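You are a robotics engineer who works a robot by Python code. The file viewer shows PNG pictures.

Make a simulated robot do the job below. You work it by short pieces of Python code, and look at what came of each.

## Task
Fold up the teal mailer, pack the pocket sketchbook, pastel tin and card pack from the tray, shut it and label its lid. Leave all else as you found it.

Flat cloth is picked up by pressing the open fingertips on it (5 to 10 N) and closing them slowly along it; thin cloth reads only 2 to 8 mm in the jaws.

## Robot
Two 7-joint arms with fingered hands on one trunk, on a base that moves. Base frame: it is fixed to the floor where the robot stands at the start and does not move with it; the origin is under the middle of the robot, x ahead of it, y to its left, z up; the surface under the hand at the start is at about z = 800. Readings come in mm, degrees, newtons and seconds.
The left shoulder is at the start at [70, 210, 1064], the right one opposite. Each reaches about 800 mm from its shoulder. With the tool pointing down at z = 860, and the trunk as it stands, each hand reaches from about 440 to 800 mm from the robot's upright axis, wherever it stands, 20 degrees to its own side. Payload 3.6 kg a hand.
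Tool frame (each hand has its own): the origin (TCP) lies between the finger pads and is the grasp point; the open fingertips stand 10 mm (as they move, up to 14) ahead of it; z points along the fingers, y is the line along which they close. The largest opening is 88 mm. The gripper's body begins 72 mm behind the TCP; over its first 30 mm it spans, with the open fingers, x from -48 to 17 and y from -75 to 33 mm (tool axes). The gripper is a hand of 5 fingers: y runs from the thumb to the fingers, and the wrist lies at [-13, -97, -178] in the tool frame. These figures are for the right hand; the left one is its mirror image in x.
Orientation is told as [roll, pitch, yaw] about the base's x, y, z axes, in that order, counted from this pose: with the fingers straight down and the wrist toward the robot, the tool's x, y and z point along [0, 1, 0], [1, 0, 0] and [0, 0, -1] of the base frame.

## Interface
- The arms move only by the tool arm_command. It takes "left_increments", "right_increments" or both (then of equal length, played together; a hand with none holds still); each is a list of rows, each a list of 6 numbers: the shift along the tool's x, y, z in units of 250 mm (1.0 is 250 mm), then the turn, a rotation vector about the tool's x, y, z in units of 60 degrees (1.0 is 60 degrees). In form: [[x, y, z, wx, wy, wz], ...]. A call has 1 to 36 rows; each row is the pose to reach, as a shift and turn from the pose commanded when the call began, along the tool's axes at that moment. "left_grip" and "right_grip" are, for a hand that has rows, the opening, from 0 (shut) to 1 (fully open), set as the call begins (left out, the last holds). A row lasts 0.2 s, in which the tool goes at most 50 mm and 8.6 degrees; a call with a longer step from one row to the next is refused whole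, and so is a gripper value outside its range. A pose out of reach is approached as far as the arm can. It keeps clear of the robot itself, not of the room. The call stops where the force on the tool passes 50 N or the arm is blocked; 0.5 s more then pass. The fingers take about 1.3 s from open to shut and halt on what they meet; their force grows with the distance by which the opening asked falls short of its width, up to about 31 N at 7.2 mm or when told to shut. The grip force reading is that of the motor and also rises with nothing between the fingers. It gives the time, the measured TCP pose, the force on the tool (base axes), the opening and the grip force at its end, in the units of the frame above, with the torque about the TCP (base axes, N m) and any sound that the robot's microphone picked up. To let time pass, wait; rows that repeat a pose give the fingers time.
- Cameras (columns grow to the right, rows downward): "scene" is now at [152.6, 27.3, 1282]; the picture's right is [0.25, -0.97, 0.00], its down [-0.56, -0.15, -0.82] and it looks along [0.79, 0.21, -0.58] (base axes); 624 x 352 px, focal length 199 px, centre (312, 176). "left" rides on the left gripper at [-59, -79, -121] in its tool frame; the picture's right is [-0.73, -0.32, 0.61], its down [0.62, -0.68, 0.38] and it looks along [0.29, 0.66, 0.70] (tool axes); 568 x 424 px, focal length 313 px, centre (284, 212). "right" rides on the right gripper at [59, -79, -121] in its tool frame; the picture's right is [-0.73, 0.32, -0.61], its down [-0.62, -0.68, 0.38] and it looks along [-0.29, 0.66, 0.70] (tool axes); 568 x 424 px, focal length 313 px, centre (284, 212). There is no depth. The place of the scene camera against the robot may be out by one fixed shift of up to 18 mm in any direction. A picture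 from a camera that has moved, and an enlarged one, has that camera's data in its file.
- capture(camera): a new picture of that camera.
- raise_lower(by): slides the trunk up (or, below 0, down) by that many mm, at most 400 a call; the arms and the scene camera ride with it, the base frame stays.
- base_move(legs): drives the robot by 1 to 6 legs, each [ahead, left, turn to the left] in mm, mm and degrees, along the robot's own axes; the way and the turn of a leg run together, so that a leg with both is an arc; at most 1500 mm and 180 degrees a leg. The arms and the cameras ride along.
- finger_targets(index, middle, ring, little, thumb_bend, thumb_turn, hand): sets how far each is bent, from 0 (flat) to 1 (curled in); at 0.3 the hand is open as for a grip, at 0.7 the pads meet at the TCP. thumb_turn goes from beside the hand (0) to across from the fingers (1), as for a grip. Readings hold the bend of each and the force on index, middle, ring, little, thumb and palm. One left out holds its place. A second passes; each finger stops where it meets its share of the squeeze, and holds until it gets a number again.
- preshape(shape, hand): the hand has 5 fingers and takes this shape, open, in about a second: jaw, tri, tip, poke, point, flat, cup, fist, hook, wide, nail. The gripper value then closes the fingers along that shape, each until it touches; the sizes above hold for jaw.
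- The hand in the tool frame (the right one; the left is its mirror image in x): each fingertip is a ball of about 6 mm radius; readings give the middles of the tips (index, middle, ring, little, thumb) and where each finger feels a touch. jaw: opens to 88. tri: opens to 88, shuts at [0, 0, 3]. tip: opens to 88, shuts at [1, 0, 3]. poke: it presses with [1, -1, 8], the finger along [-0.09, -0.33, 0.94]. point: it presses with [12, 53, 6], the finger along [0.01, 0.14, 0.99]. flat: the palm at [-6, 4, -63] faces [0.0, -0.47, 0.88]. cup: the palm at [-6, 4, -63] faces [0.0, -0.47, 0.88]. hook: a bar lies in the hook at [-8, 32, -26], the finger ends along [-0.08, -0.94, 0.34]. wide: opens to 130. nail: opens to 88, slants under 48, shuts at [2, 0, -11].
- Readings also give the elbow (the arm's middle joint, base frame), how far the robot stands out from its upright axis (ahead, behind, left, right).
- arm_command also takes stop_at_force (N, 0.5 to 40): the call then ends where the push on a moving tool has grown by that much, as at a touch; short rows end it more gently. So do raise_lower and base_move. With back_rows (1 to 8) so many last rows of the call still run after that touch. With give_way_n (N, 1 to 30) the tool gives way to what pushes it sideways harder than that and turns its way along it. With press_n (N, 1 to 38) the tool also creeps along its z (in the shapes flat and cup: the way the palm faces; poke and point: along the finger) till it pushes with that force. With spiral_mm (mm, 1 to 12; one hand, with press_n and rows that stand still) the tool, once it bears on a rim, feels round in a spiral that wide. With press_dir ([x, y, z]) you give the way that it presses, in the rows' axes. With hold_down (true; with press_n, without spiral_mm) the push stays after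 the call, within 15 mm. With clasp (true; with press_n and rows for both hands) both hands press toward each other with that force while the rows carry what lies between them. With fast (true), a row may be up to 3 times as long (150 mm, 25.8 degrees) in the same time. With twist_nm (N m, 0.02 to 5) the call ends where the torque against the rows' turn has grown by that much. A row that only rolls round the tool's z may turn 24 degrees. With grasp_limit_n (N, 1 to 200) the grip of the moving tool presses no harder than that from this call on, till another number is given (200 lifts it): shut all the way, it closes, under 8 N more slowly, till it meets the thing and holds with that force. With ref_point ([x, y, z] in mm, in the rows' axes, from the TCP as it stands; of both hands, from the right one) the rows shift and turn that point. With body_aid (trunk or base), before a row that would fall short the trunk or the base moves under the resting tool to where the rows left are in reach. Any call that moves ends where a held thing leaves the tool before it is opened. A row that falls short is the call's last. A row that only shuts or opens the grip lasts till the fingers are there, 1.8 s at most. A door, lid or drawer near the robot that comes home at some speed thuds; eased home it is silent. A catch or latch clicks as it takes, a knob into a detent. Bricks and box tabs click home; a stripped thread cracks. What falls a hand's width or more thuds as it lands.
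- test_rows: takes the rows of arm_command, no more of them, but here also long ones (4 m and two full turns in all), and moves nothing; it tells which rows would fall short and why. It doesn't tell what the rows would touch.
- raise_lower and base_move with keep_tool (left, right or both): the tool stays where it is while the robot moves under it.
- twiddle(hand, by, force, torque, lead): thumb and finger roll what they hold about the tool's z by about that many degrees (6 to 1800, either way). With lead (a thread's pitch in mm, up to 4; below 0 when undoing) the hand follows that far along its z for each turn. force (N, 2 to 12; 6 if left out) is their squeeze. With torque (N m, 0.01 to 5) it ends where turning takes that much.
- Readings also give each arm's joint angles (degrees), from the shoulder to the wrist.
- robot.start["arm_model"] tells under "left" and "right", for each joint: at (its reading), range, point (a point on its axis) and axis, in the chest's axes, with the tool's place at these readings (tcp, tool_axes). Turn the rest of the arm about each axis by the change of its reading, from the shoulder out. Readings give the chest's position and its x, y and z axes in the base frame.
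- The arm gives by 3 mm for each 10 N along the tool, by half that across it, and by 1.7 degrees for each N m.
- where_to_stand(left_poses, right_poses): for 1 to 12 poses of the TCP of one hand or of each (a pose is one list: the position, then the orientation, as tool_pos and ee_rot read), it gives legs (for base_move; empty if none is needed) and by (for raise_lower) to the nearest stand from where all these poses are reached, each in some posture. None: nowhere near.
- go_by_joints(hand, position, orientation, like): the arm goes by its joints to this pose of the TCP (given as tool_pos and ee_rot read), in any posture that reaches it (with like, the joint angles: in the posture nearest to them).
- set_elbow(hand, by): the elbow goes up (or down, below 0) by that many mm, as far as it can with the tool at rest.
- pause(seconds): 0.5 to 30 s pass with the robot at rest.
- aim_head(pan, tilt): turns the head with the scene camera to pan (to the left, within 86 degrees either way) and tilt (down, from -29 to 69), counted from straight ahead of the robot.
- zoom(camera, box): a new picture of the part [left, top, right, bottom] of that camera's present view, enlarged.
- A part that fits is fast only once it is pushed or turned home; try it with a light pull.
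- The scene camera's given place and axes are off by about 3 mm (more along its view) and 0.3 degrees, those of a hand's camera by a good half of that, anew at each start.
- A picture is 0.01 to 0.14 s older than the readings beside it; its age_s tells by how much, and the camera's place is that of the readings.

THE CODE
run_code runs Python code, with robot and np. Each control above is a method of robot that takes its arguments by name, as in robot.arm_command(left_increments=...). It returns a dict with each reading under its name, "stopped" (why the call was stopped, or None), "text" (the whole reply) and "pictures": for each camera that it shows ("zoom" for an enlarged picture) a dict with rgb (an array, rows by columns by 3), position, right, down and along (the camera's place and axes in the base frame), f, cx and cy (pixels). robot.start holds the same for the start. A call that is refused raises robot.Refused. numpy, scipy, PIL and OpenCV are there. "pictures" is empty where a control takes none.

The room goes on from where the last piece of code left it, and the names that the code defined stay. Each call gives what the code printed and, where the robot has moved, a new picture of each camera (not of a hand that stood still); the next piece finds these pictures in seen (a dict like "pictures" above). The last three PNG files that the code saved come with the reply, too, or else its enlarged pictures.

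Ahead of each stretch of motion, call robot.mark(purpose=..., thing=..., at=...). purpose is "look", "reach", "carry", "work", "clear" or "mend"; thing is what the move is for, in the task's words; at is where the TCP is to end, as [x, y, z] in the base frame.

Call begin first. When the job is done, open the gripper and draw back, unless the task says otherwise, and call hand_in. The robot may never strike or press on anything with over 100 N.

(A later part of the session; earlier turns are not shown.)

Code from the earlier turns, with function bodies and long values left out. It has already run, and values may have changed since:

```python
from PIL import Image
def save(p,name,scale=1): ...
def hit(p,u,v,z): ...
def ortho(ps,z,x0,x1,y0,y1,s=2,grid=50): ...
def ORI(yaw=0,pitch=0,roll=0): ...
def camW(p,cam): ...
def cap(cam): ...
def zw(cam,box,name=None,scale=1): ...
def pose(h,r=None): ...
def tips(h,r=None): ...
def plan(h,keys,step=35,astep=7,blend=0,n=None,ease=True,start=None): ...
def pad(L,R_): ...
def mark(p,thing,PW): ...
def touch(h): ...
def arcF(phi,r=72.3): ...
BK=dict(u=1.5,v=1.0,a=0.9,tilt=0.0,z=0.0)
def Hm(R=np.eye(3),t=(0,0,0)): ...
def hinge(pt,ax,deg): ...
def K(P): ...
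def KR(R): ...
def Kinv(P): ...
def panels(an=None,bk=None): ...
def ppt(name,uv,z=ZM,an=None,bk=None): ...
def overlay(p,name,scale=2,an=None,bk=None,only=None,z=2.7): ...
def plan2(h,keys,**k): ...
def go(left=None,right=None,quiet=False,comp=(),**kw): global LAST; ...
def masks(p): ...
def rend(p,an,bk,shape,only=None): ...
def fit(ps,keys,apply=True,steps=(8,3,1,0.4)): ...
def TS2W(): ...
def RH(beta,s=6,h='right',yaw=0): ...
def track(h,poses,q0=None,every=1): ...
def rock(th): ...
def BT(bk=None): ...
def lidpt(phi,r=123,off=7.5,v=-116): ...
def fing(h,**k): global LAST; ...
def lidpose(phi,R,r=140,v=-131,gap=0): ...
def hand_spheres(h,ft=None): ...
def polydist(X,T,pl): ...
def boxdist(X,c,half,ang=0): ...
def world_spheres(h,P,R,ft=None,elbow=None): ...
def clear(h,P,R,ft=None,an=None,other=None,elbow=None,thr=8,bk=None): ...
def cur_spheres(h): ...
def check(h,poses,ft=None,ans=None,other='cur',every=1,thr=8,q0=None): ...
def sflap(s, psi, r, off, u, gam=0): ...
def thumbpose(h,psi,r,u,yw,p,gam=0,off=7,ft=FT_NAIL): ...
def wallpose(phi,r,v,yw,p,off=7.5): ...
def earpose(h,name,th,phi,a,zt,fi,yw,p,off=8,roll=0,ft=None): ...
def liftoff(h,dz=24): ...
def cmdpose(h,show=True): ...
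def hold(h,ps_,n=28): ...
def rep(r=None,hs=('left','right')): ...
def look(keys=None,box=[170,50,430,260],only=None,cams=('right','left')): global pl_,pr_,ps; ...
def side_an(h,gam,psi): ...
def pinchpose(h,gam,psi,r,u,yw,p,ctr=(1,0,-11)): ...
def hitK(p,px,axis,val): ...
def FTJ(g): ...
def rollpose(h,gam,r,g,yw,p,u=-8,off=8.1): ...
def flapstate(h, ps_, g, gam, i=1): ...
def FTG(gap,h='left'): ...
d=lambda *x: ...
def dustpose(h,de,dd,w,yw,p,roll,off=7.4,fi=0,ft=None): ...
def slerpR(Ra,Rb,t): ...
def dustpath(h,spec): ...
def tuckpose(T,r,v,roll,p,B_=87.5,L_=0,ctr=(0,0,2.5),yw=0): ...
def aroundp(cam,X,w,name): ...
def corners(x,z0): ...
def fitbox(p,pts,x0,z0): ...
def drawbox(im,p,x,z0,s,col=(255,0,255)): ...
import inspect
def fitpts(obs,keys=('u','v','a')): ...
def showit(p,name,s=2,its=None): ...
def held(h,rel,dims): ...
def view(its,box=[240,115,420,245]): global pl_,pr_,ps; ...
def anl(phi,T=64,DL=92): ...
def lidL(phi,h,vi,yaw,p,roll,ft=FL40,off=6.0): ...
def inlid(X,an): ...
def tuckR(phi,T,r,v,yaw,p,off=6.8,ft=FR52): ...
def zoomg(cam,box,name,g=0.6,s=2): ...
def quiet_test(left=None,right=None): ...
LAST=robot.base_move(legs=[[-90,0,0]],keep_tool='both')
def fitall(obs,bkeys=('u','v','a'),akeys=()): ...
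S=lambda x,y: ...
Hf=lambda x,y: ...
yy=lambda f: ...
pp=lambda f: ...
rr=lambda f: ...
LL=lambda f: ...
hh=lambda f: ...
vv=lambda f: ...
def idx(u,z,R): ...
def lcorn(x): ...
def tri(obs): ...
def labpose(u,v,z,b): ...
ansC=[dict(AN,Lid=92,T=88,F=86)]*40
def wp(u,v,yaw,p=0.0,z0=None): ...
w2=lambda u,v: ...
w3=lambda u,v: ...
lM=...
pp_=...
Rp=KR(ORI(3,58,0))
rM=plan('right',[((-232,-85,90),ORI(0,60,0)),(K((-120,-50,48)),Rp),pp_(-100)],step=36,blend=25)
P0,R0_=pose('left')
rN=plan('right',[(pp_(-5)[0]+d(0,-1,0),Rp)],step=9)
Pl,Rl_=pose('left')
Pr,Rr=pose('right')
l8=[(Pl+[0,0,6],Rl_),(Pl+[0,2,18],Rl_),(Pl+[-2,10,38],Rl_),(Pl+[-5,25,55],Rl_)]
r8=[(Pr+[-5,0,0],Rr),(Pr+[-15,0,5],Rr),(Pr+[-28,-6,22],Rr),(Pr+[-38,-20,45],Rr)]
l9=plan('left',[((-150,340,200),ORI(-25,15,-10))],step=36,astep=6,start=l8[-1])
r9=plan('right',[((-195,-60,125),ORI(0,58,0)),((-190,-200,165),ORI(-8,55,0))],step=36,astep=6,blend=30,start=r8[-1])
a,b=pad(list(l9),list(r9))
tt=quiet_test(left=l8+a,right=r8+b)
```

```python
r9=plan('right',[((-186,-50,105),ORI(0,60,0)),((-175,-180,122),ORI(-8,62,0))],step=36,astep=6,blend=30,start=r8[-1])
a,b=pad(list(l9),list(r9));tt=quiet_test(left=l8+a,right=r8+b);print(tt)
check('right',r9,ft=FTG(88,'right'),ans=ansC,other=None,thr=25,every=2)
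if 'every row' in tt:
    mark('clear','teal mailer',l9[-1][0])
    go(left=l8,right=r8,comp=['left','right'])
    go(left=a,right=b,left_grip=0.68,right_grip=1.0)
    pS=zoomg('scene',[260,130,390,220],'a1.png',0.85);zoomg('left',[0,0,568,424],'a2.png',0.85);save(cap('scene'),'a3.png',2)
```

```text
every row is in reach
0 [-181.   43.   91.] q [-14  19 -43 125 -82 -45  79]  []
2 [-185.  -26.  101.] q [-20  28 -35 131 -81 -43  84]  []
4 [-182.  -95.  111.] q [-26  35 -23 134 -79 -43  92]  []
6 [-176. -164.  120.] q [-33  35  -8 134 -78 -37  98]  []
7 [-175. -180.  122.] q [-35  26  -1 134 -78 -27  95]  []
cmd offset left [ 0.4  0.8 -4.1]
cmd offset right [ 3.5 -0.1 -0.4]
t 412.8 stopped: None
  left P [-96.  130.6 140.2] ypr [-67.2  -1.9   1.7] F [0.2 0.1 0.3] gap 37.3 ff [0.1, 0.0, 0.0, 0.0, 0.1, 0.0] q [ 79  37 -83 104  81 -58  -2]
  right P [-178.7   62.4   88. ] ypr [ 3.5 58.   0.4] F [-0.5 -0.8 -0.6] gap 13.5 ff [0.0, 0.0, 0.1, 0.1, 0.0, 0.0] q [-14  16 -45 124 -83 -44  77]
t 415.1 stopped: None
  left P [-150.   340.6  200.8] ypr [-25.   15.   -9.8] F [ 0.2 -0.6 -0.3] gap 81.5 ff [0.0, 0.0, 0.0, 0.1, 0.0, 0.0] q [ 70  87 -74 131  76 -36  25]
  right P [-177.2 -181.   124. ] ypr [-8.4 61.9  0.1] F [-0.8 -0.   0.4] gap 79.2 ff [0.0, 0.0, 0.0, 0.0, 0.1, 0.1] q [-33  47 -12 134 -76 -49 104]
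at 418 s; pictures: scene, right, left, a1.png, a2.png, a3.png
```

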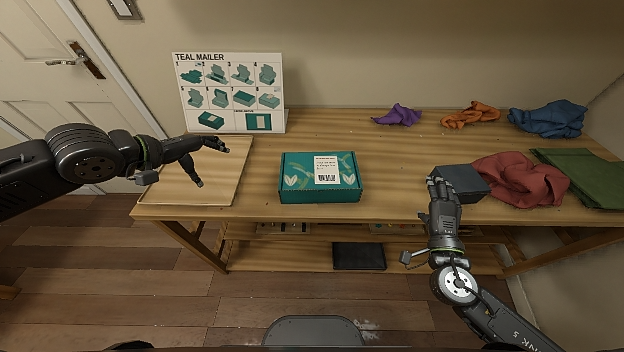

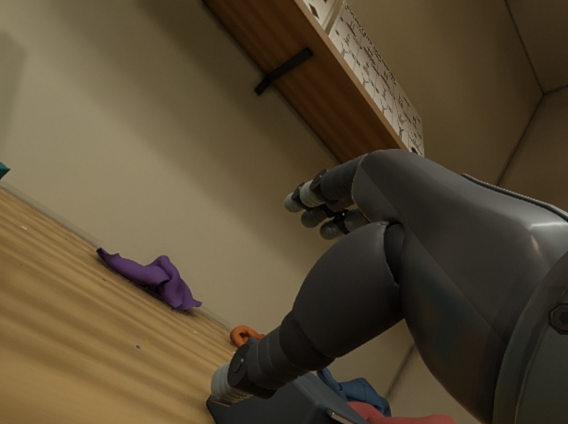

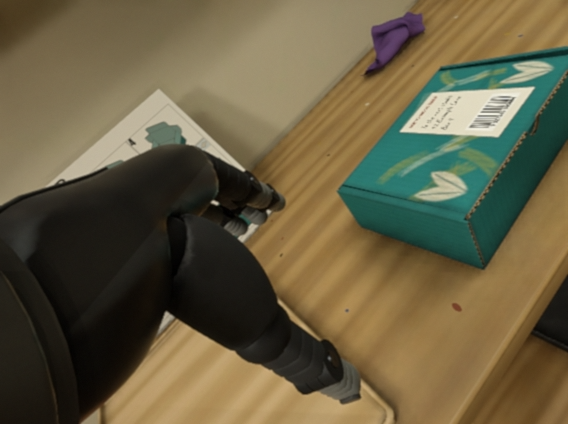

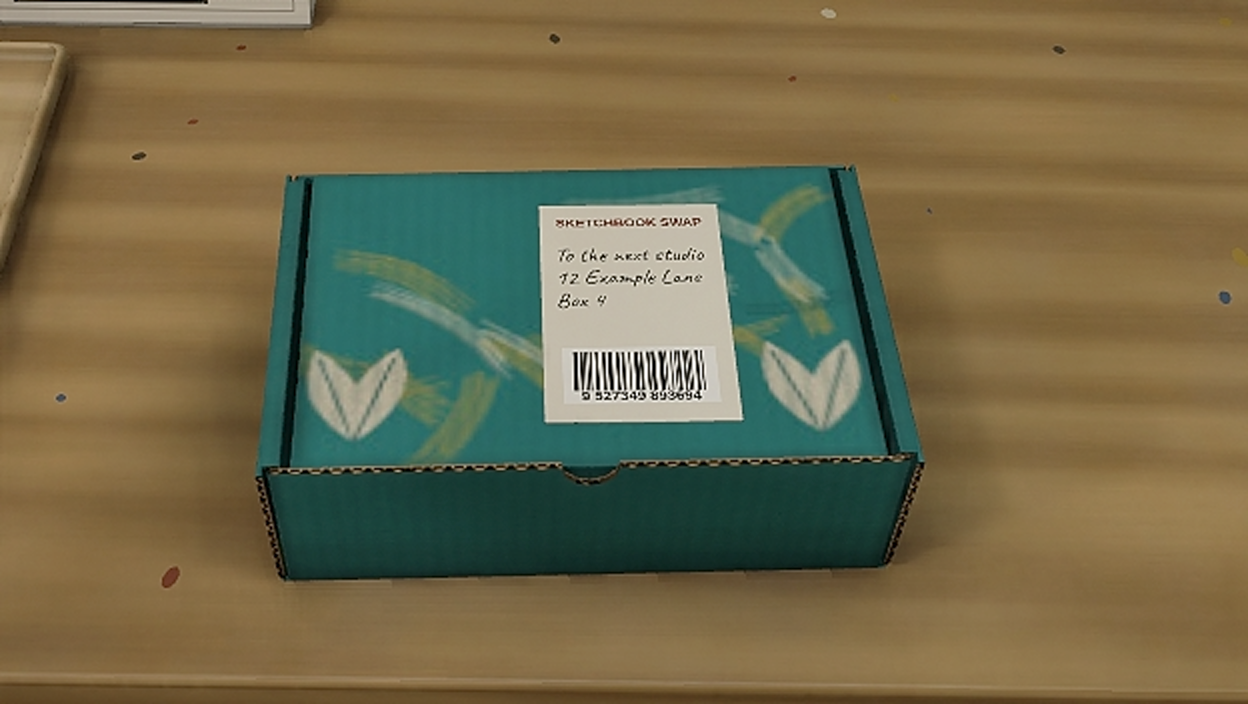

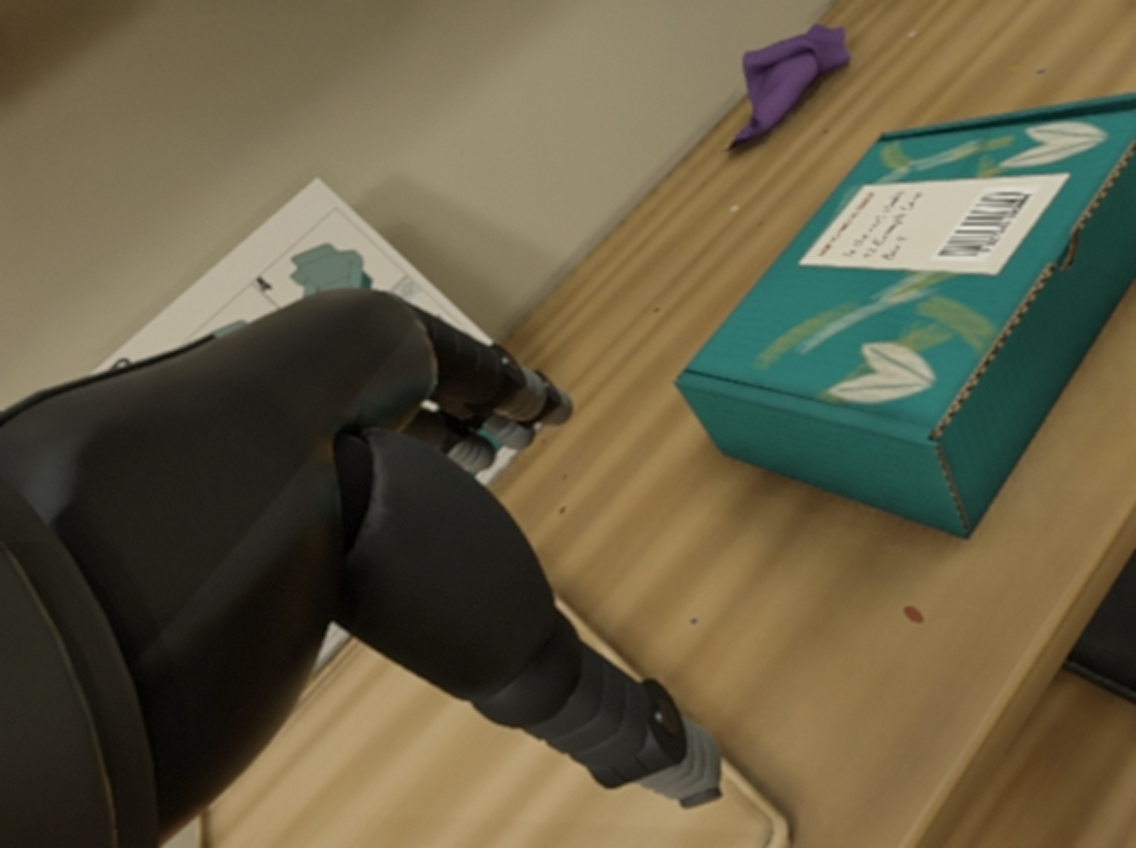

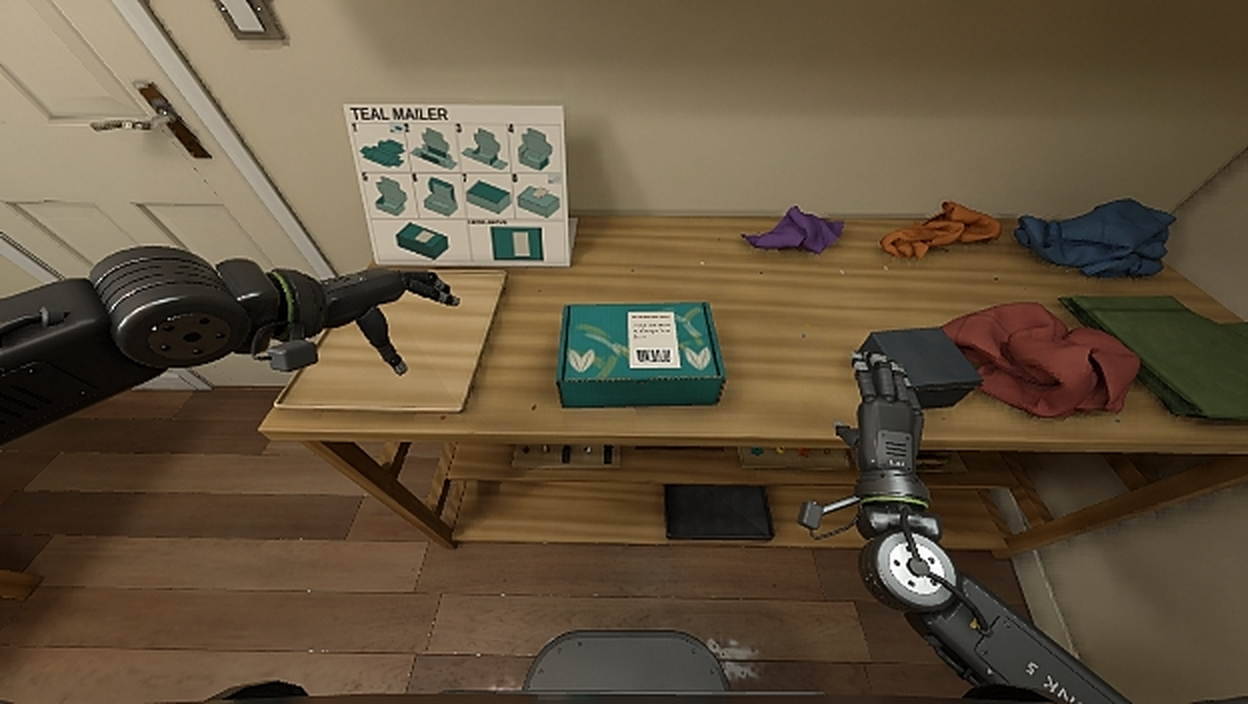

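```python
fitall([(pS,(-80,124,0),Hf(281,579)),(pS,(-80,-124,0),Hf(889,566)),(pS,(-81,124,75),Hf(257,471)),(pS,(-81,-124,75),Hf(923,460)),(pS,(80.5,124,75),Hf(287,180)),(pS,(80.5,-124,75),Hf(858,169))])
Cc=np.array([Kinv(hit(pS,x/2,y/2,z)) for (x,y),z in (((539,206),74.3),((717,204),74.3),((743,420),70.6),((546,422),70.6))]);print(Cc.round(1),Cc.mean(0).round(1))
e=(Cc[0]+Cc[1]-Cc[2]-Cc[3]);print('turn',np.degrees(np.arctan2(e[1],e[0])).round(1))
p0=camW(robot.start['pictures']['scene'],'scene');p1=cap('scene')
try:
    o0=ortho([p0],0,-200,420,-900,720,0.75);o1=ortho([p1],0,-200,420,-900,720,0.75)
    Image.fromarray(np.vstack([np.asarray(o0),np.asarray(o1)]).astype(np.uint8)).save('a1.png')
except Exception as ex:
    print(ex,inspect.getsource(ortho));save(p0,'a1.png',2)
```

```text
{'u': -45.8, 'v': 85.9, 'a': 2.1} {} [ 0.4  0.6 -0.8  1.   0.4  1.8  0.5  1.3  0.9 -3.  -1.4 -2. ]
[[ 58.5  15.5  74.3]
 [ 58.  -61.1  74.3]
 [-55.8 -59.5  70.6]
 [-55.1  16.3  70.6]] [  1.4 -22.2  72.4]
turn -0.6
at 420 s; pictures: a1.png
```

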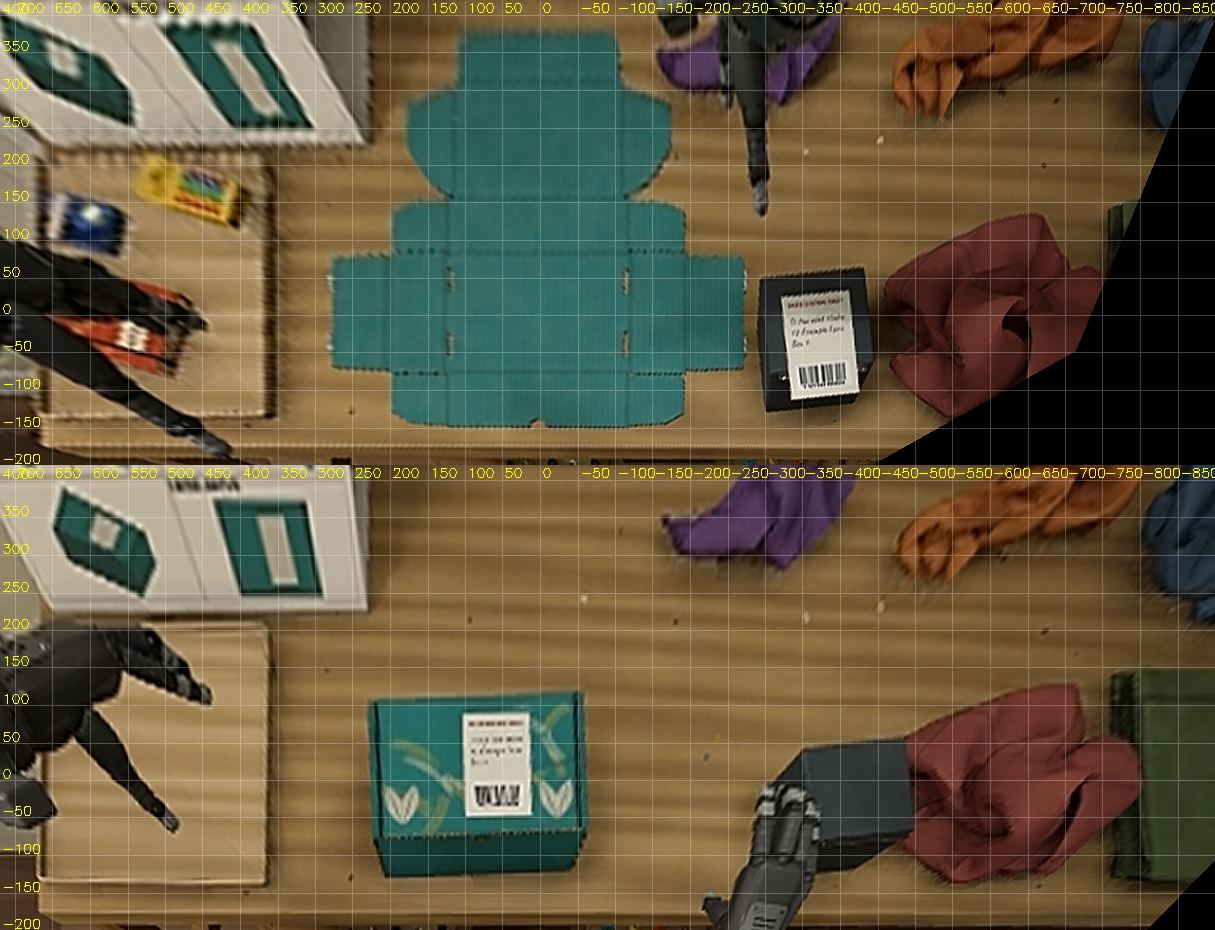

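Request:
hand_in()

```text
Handed in.
```

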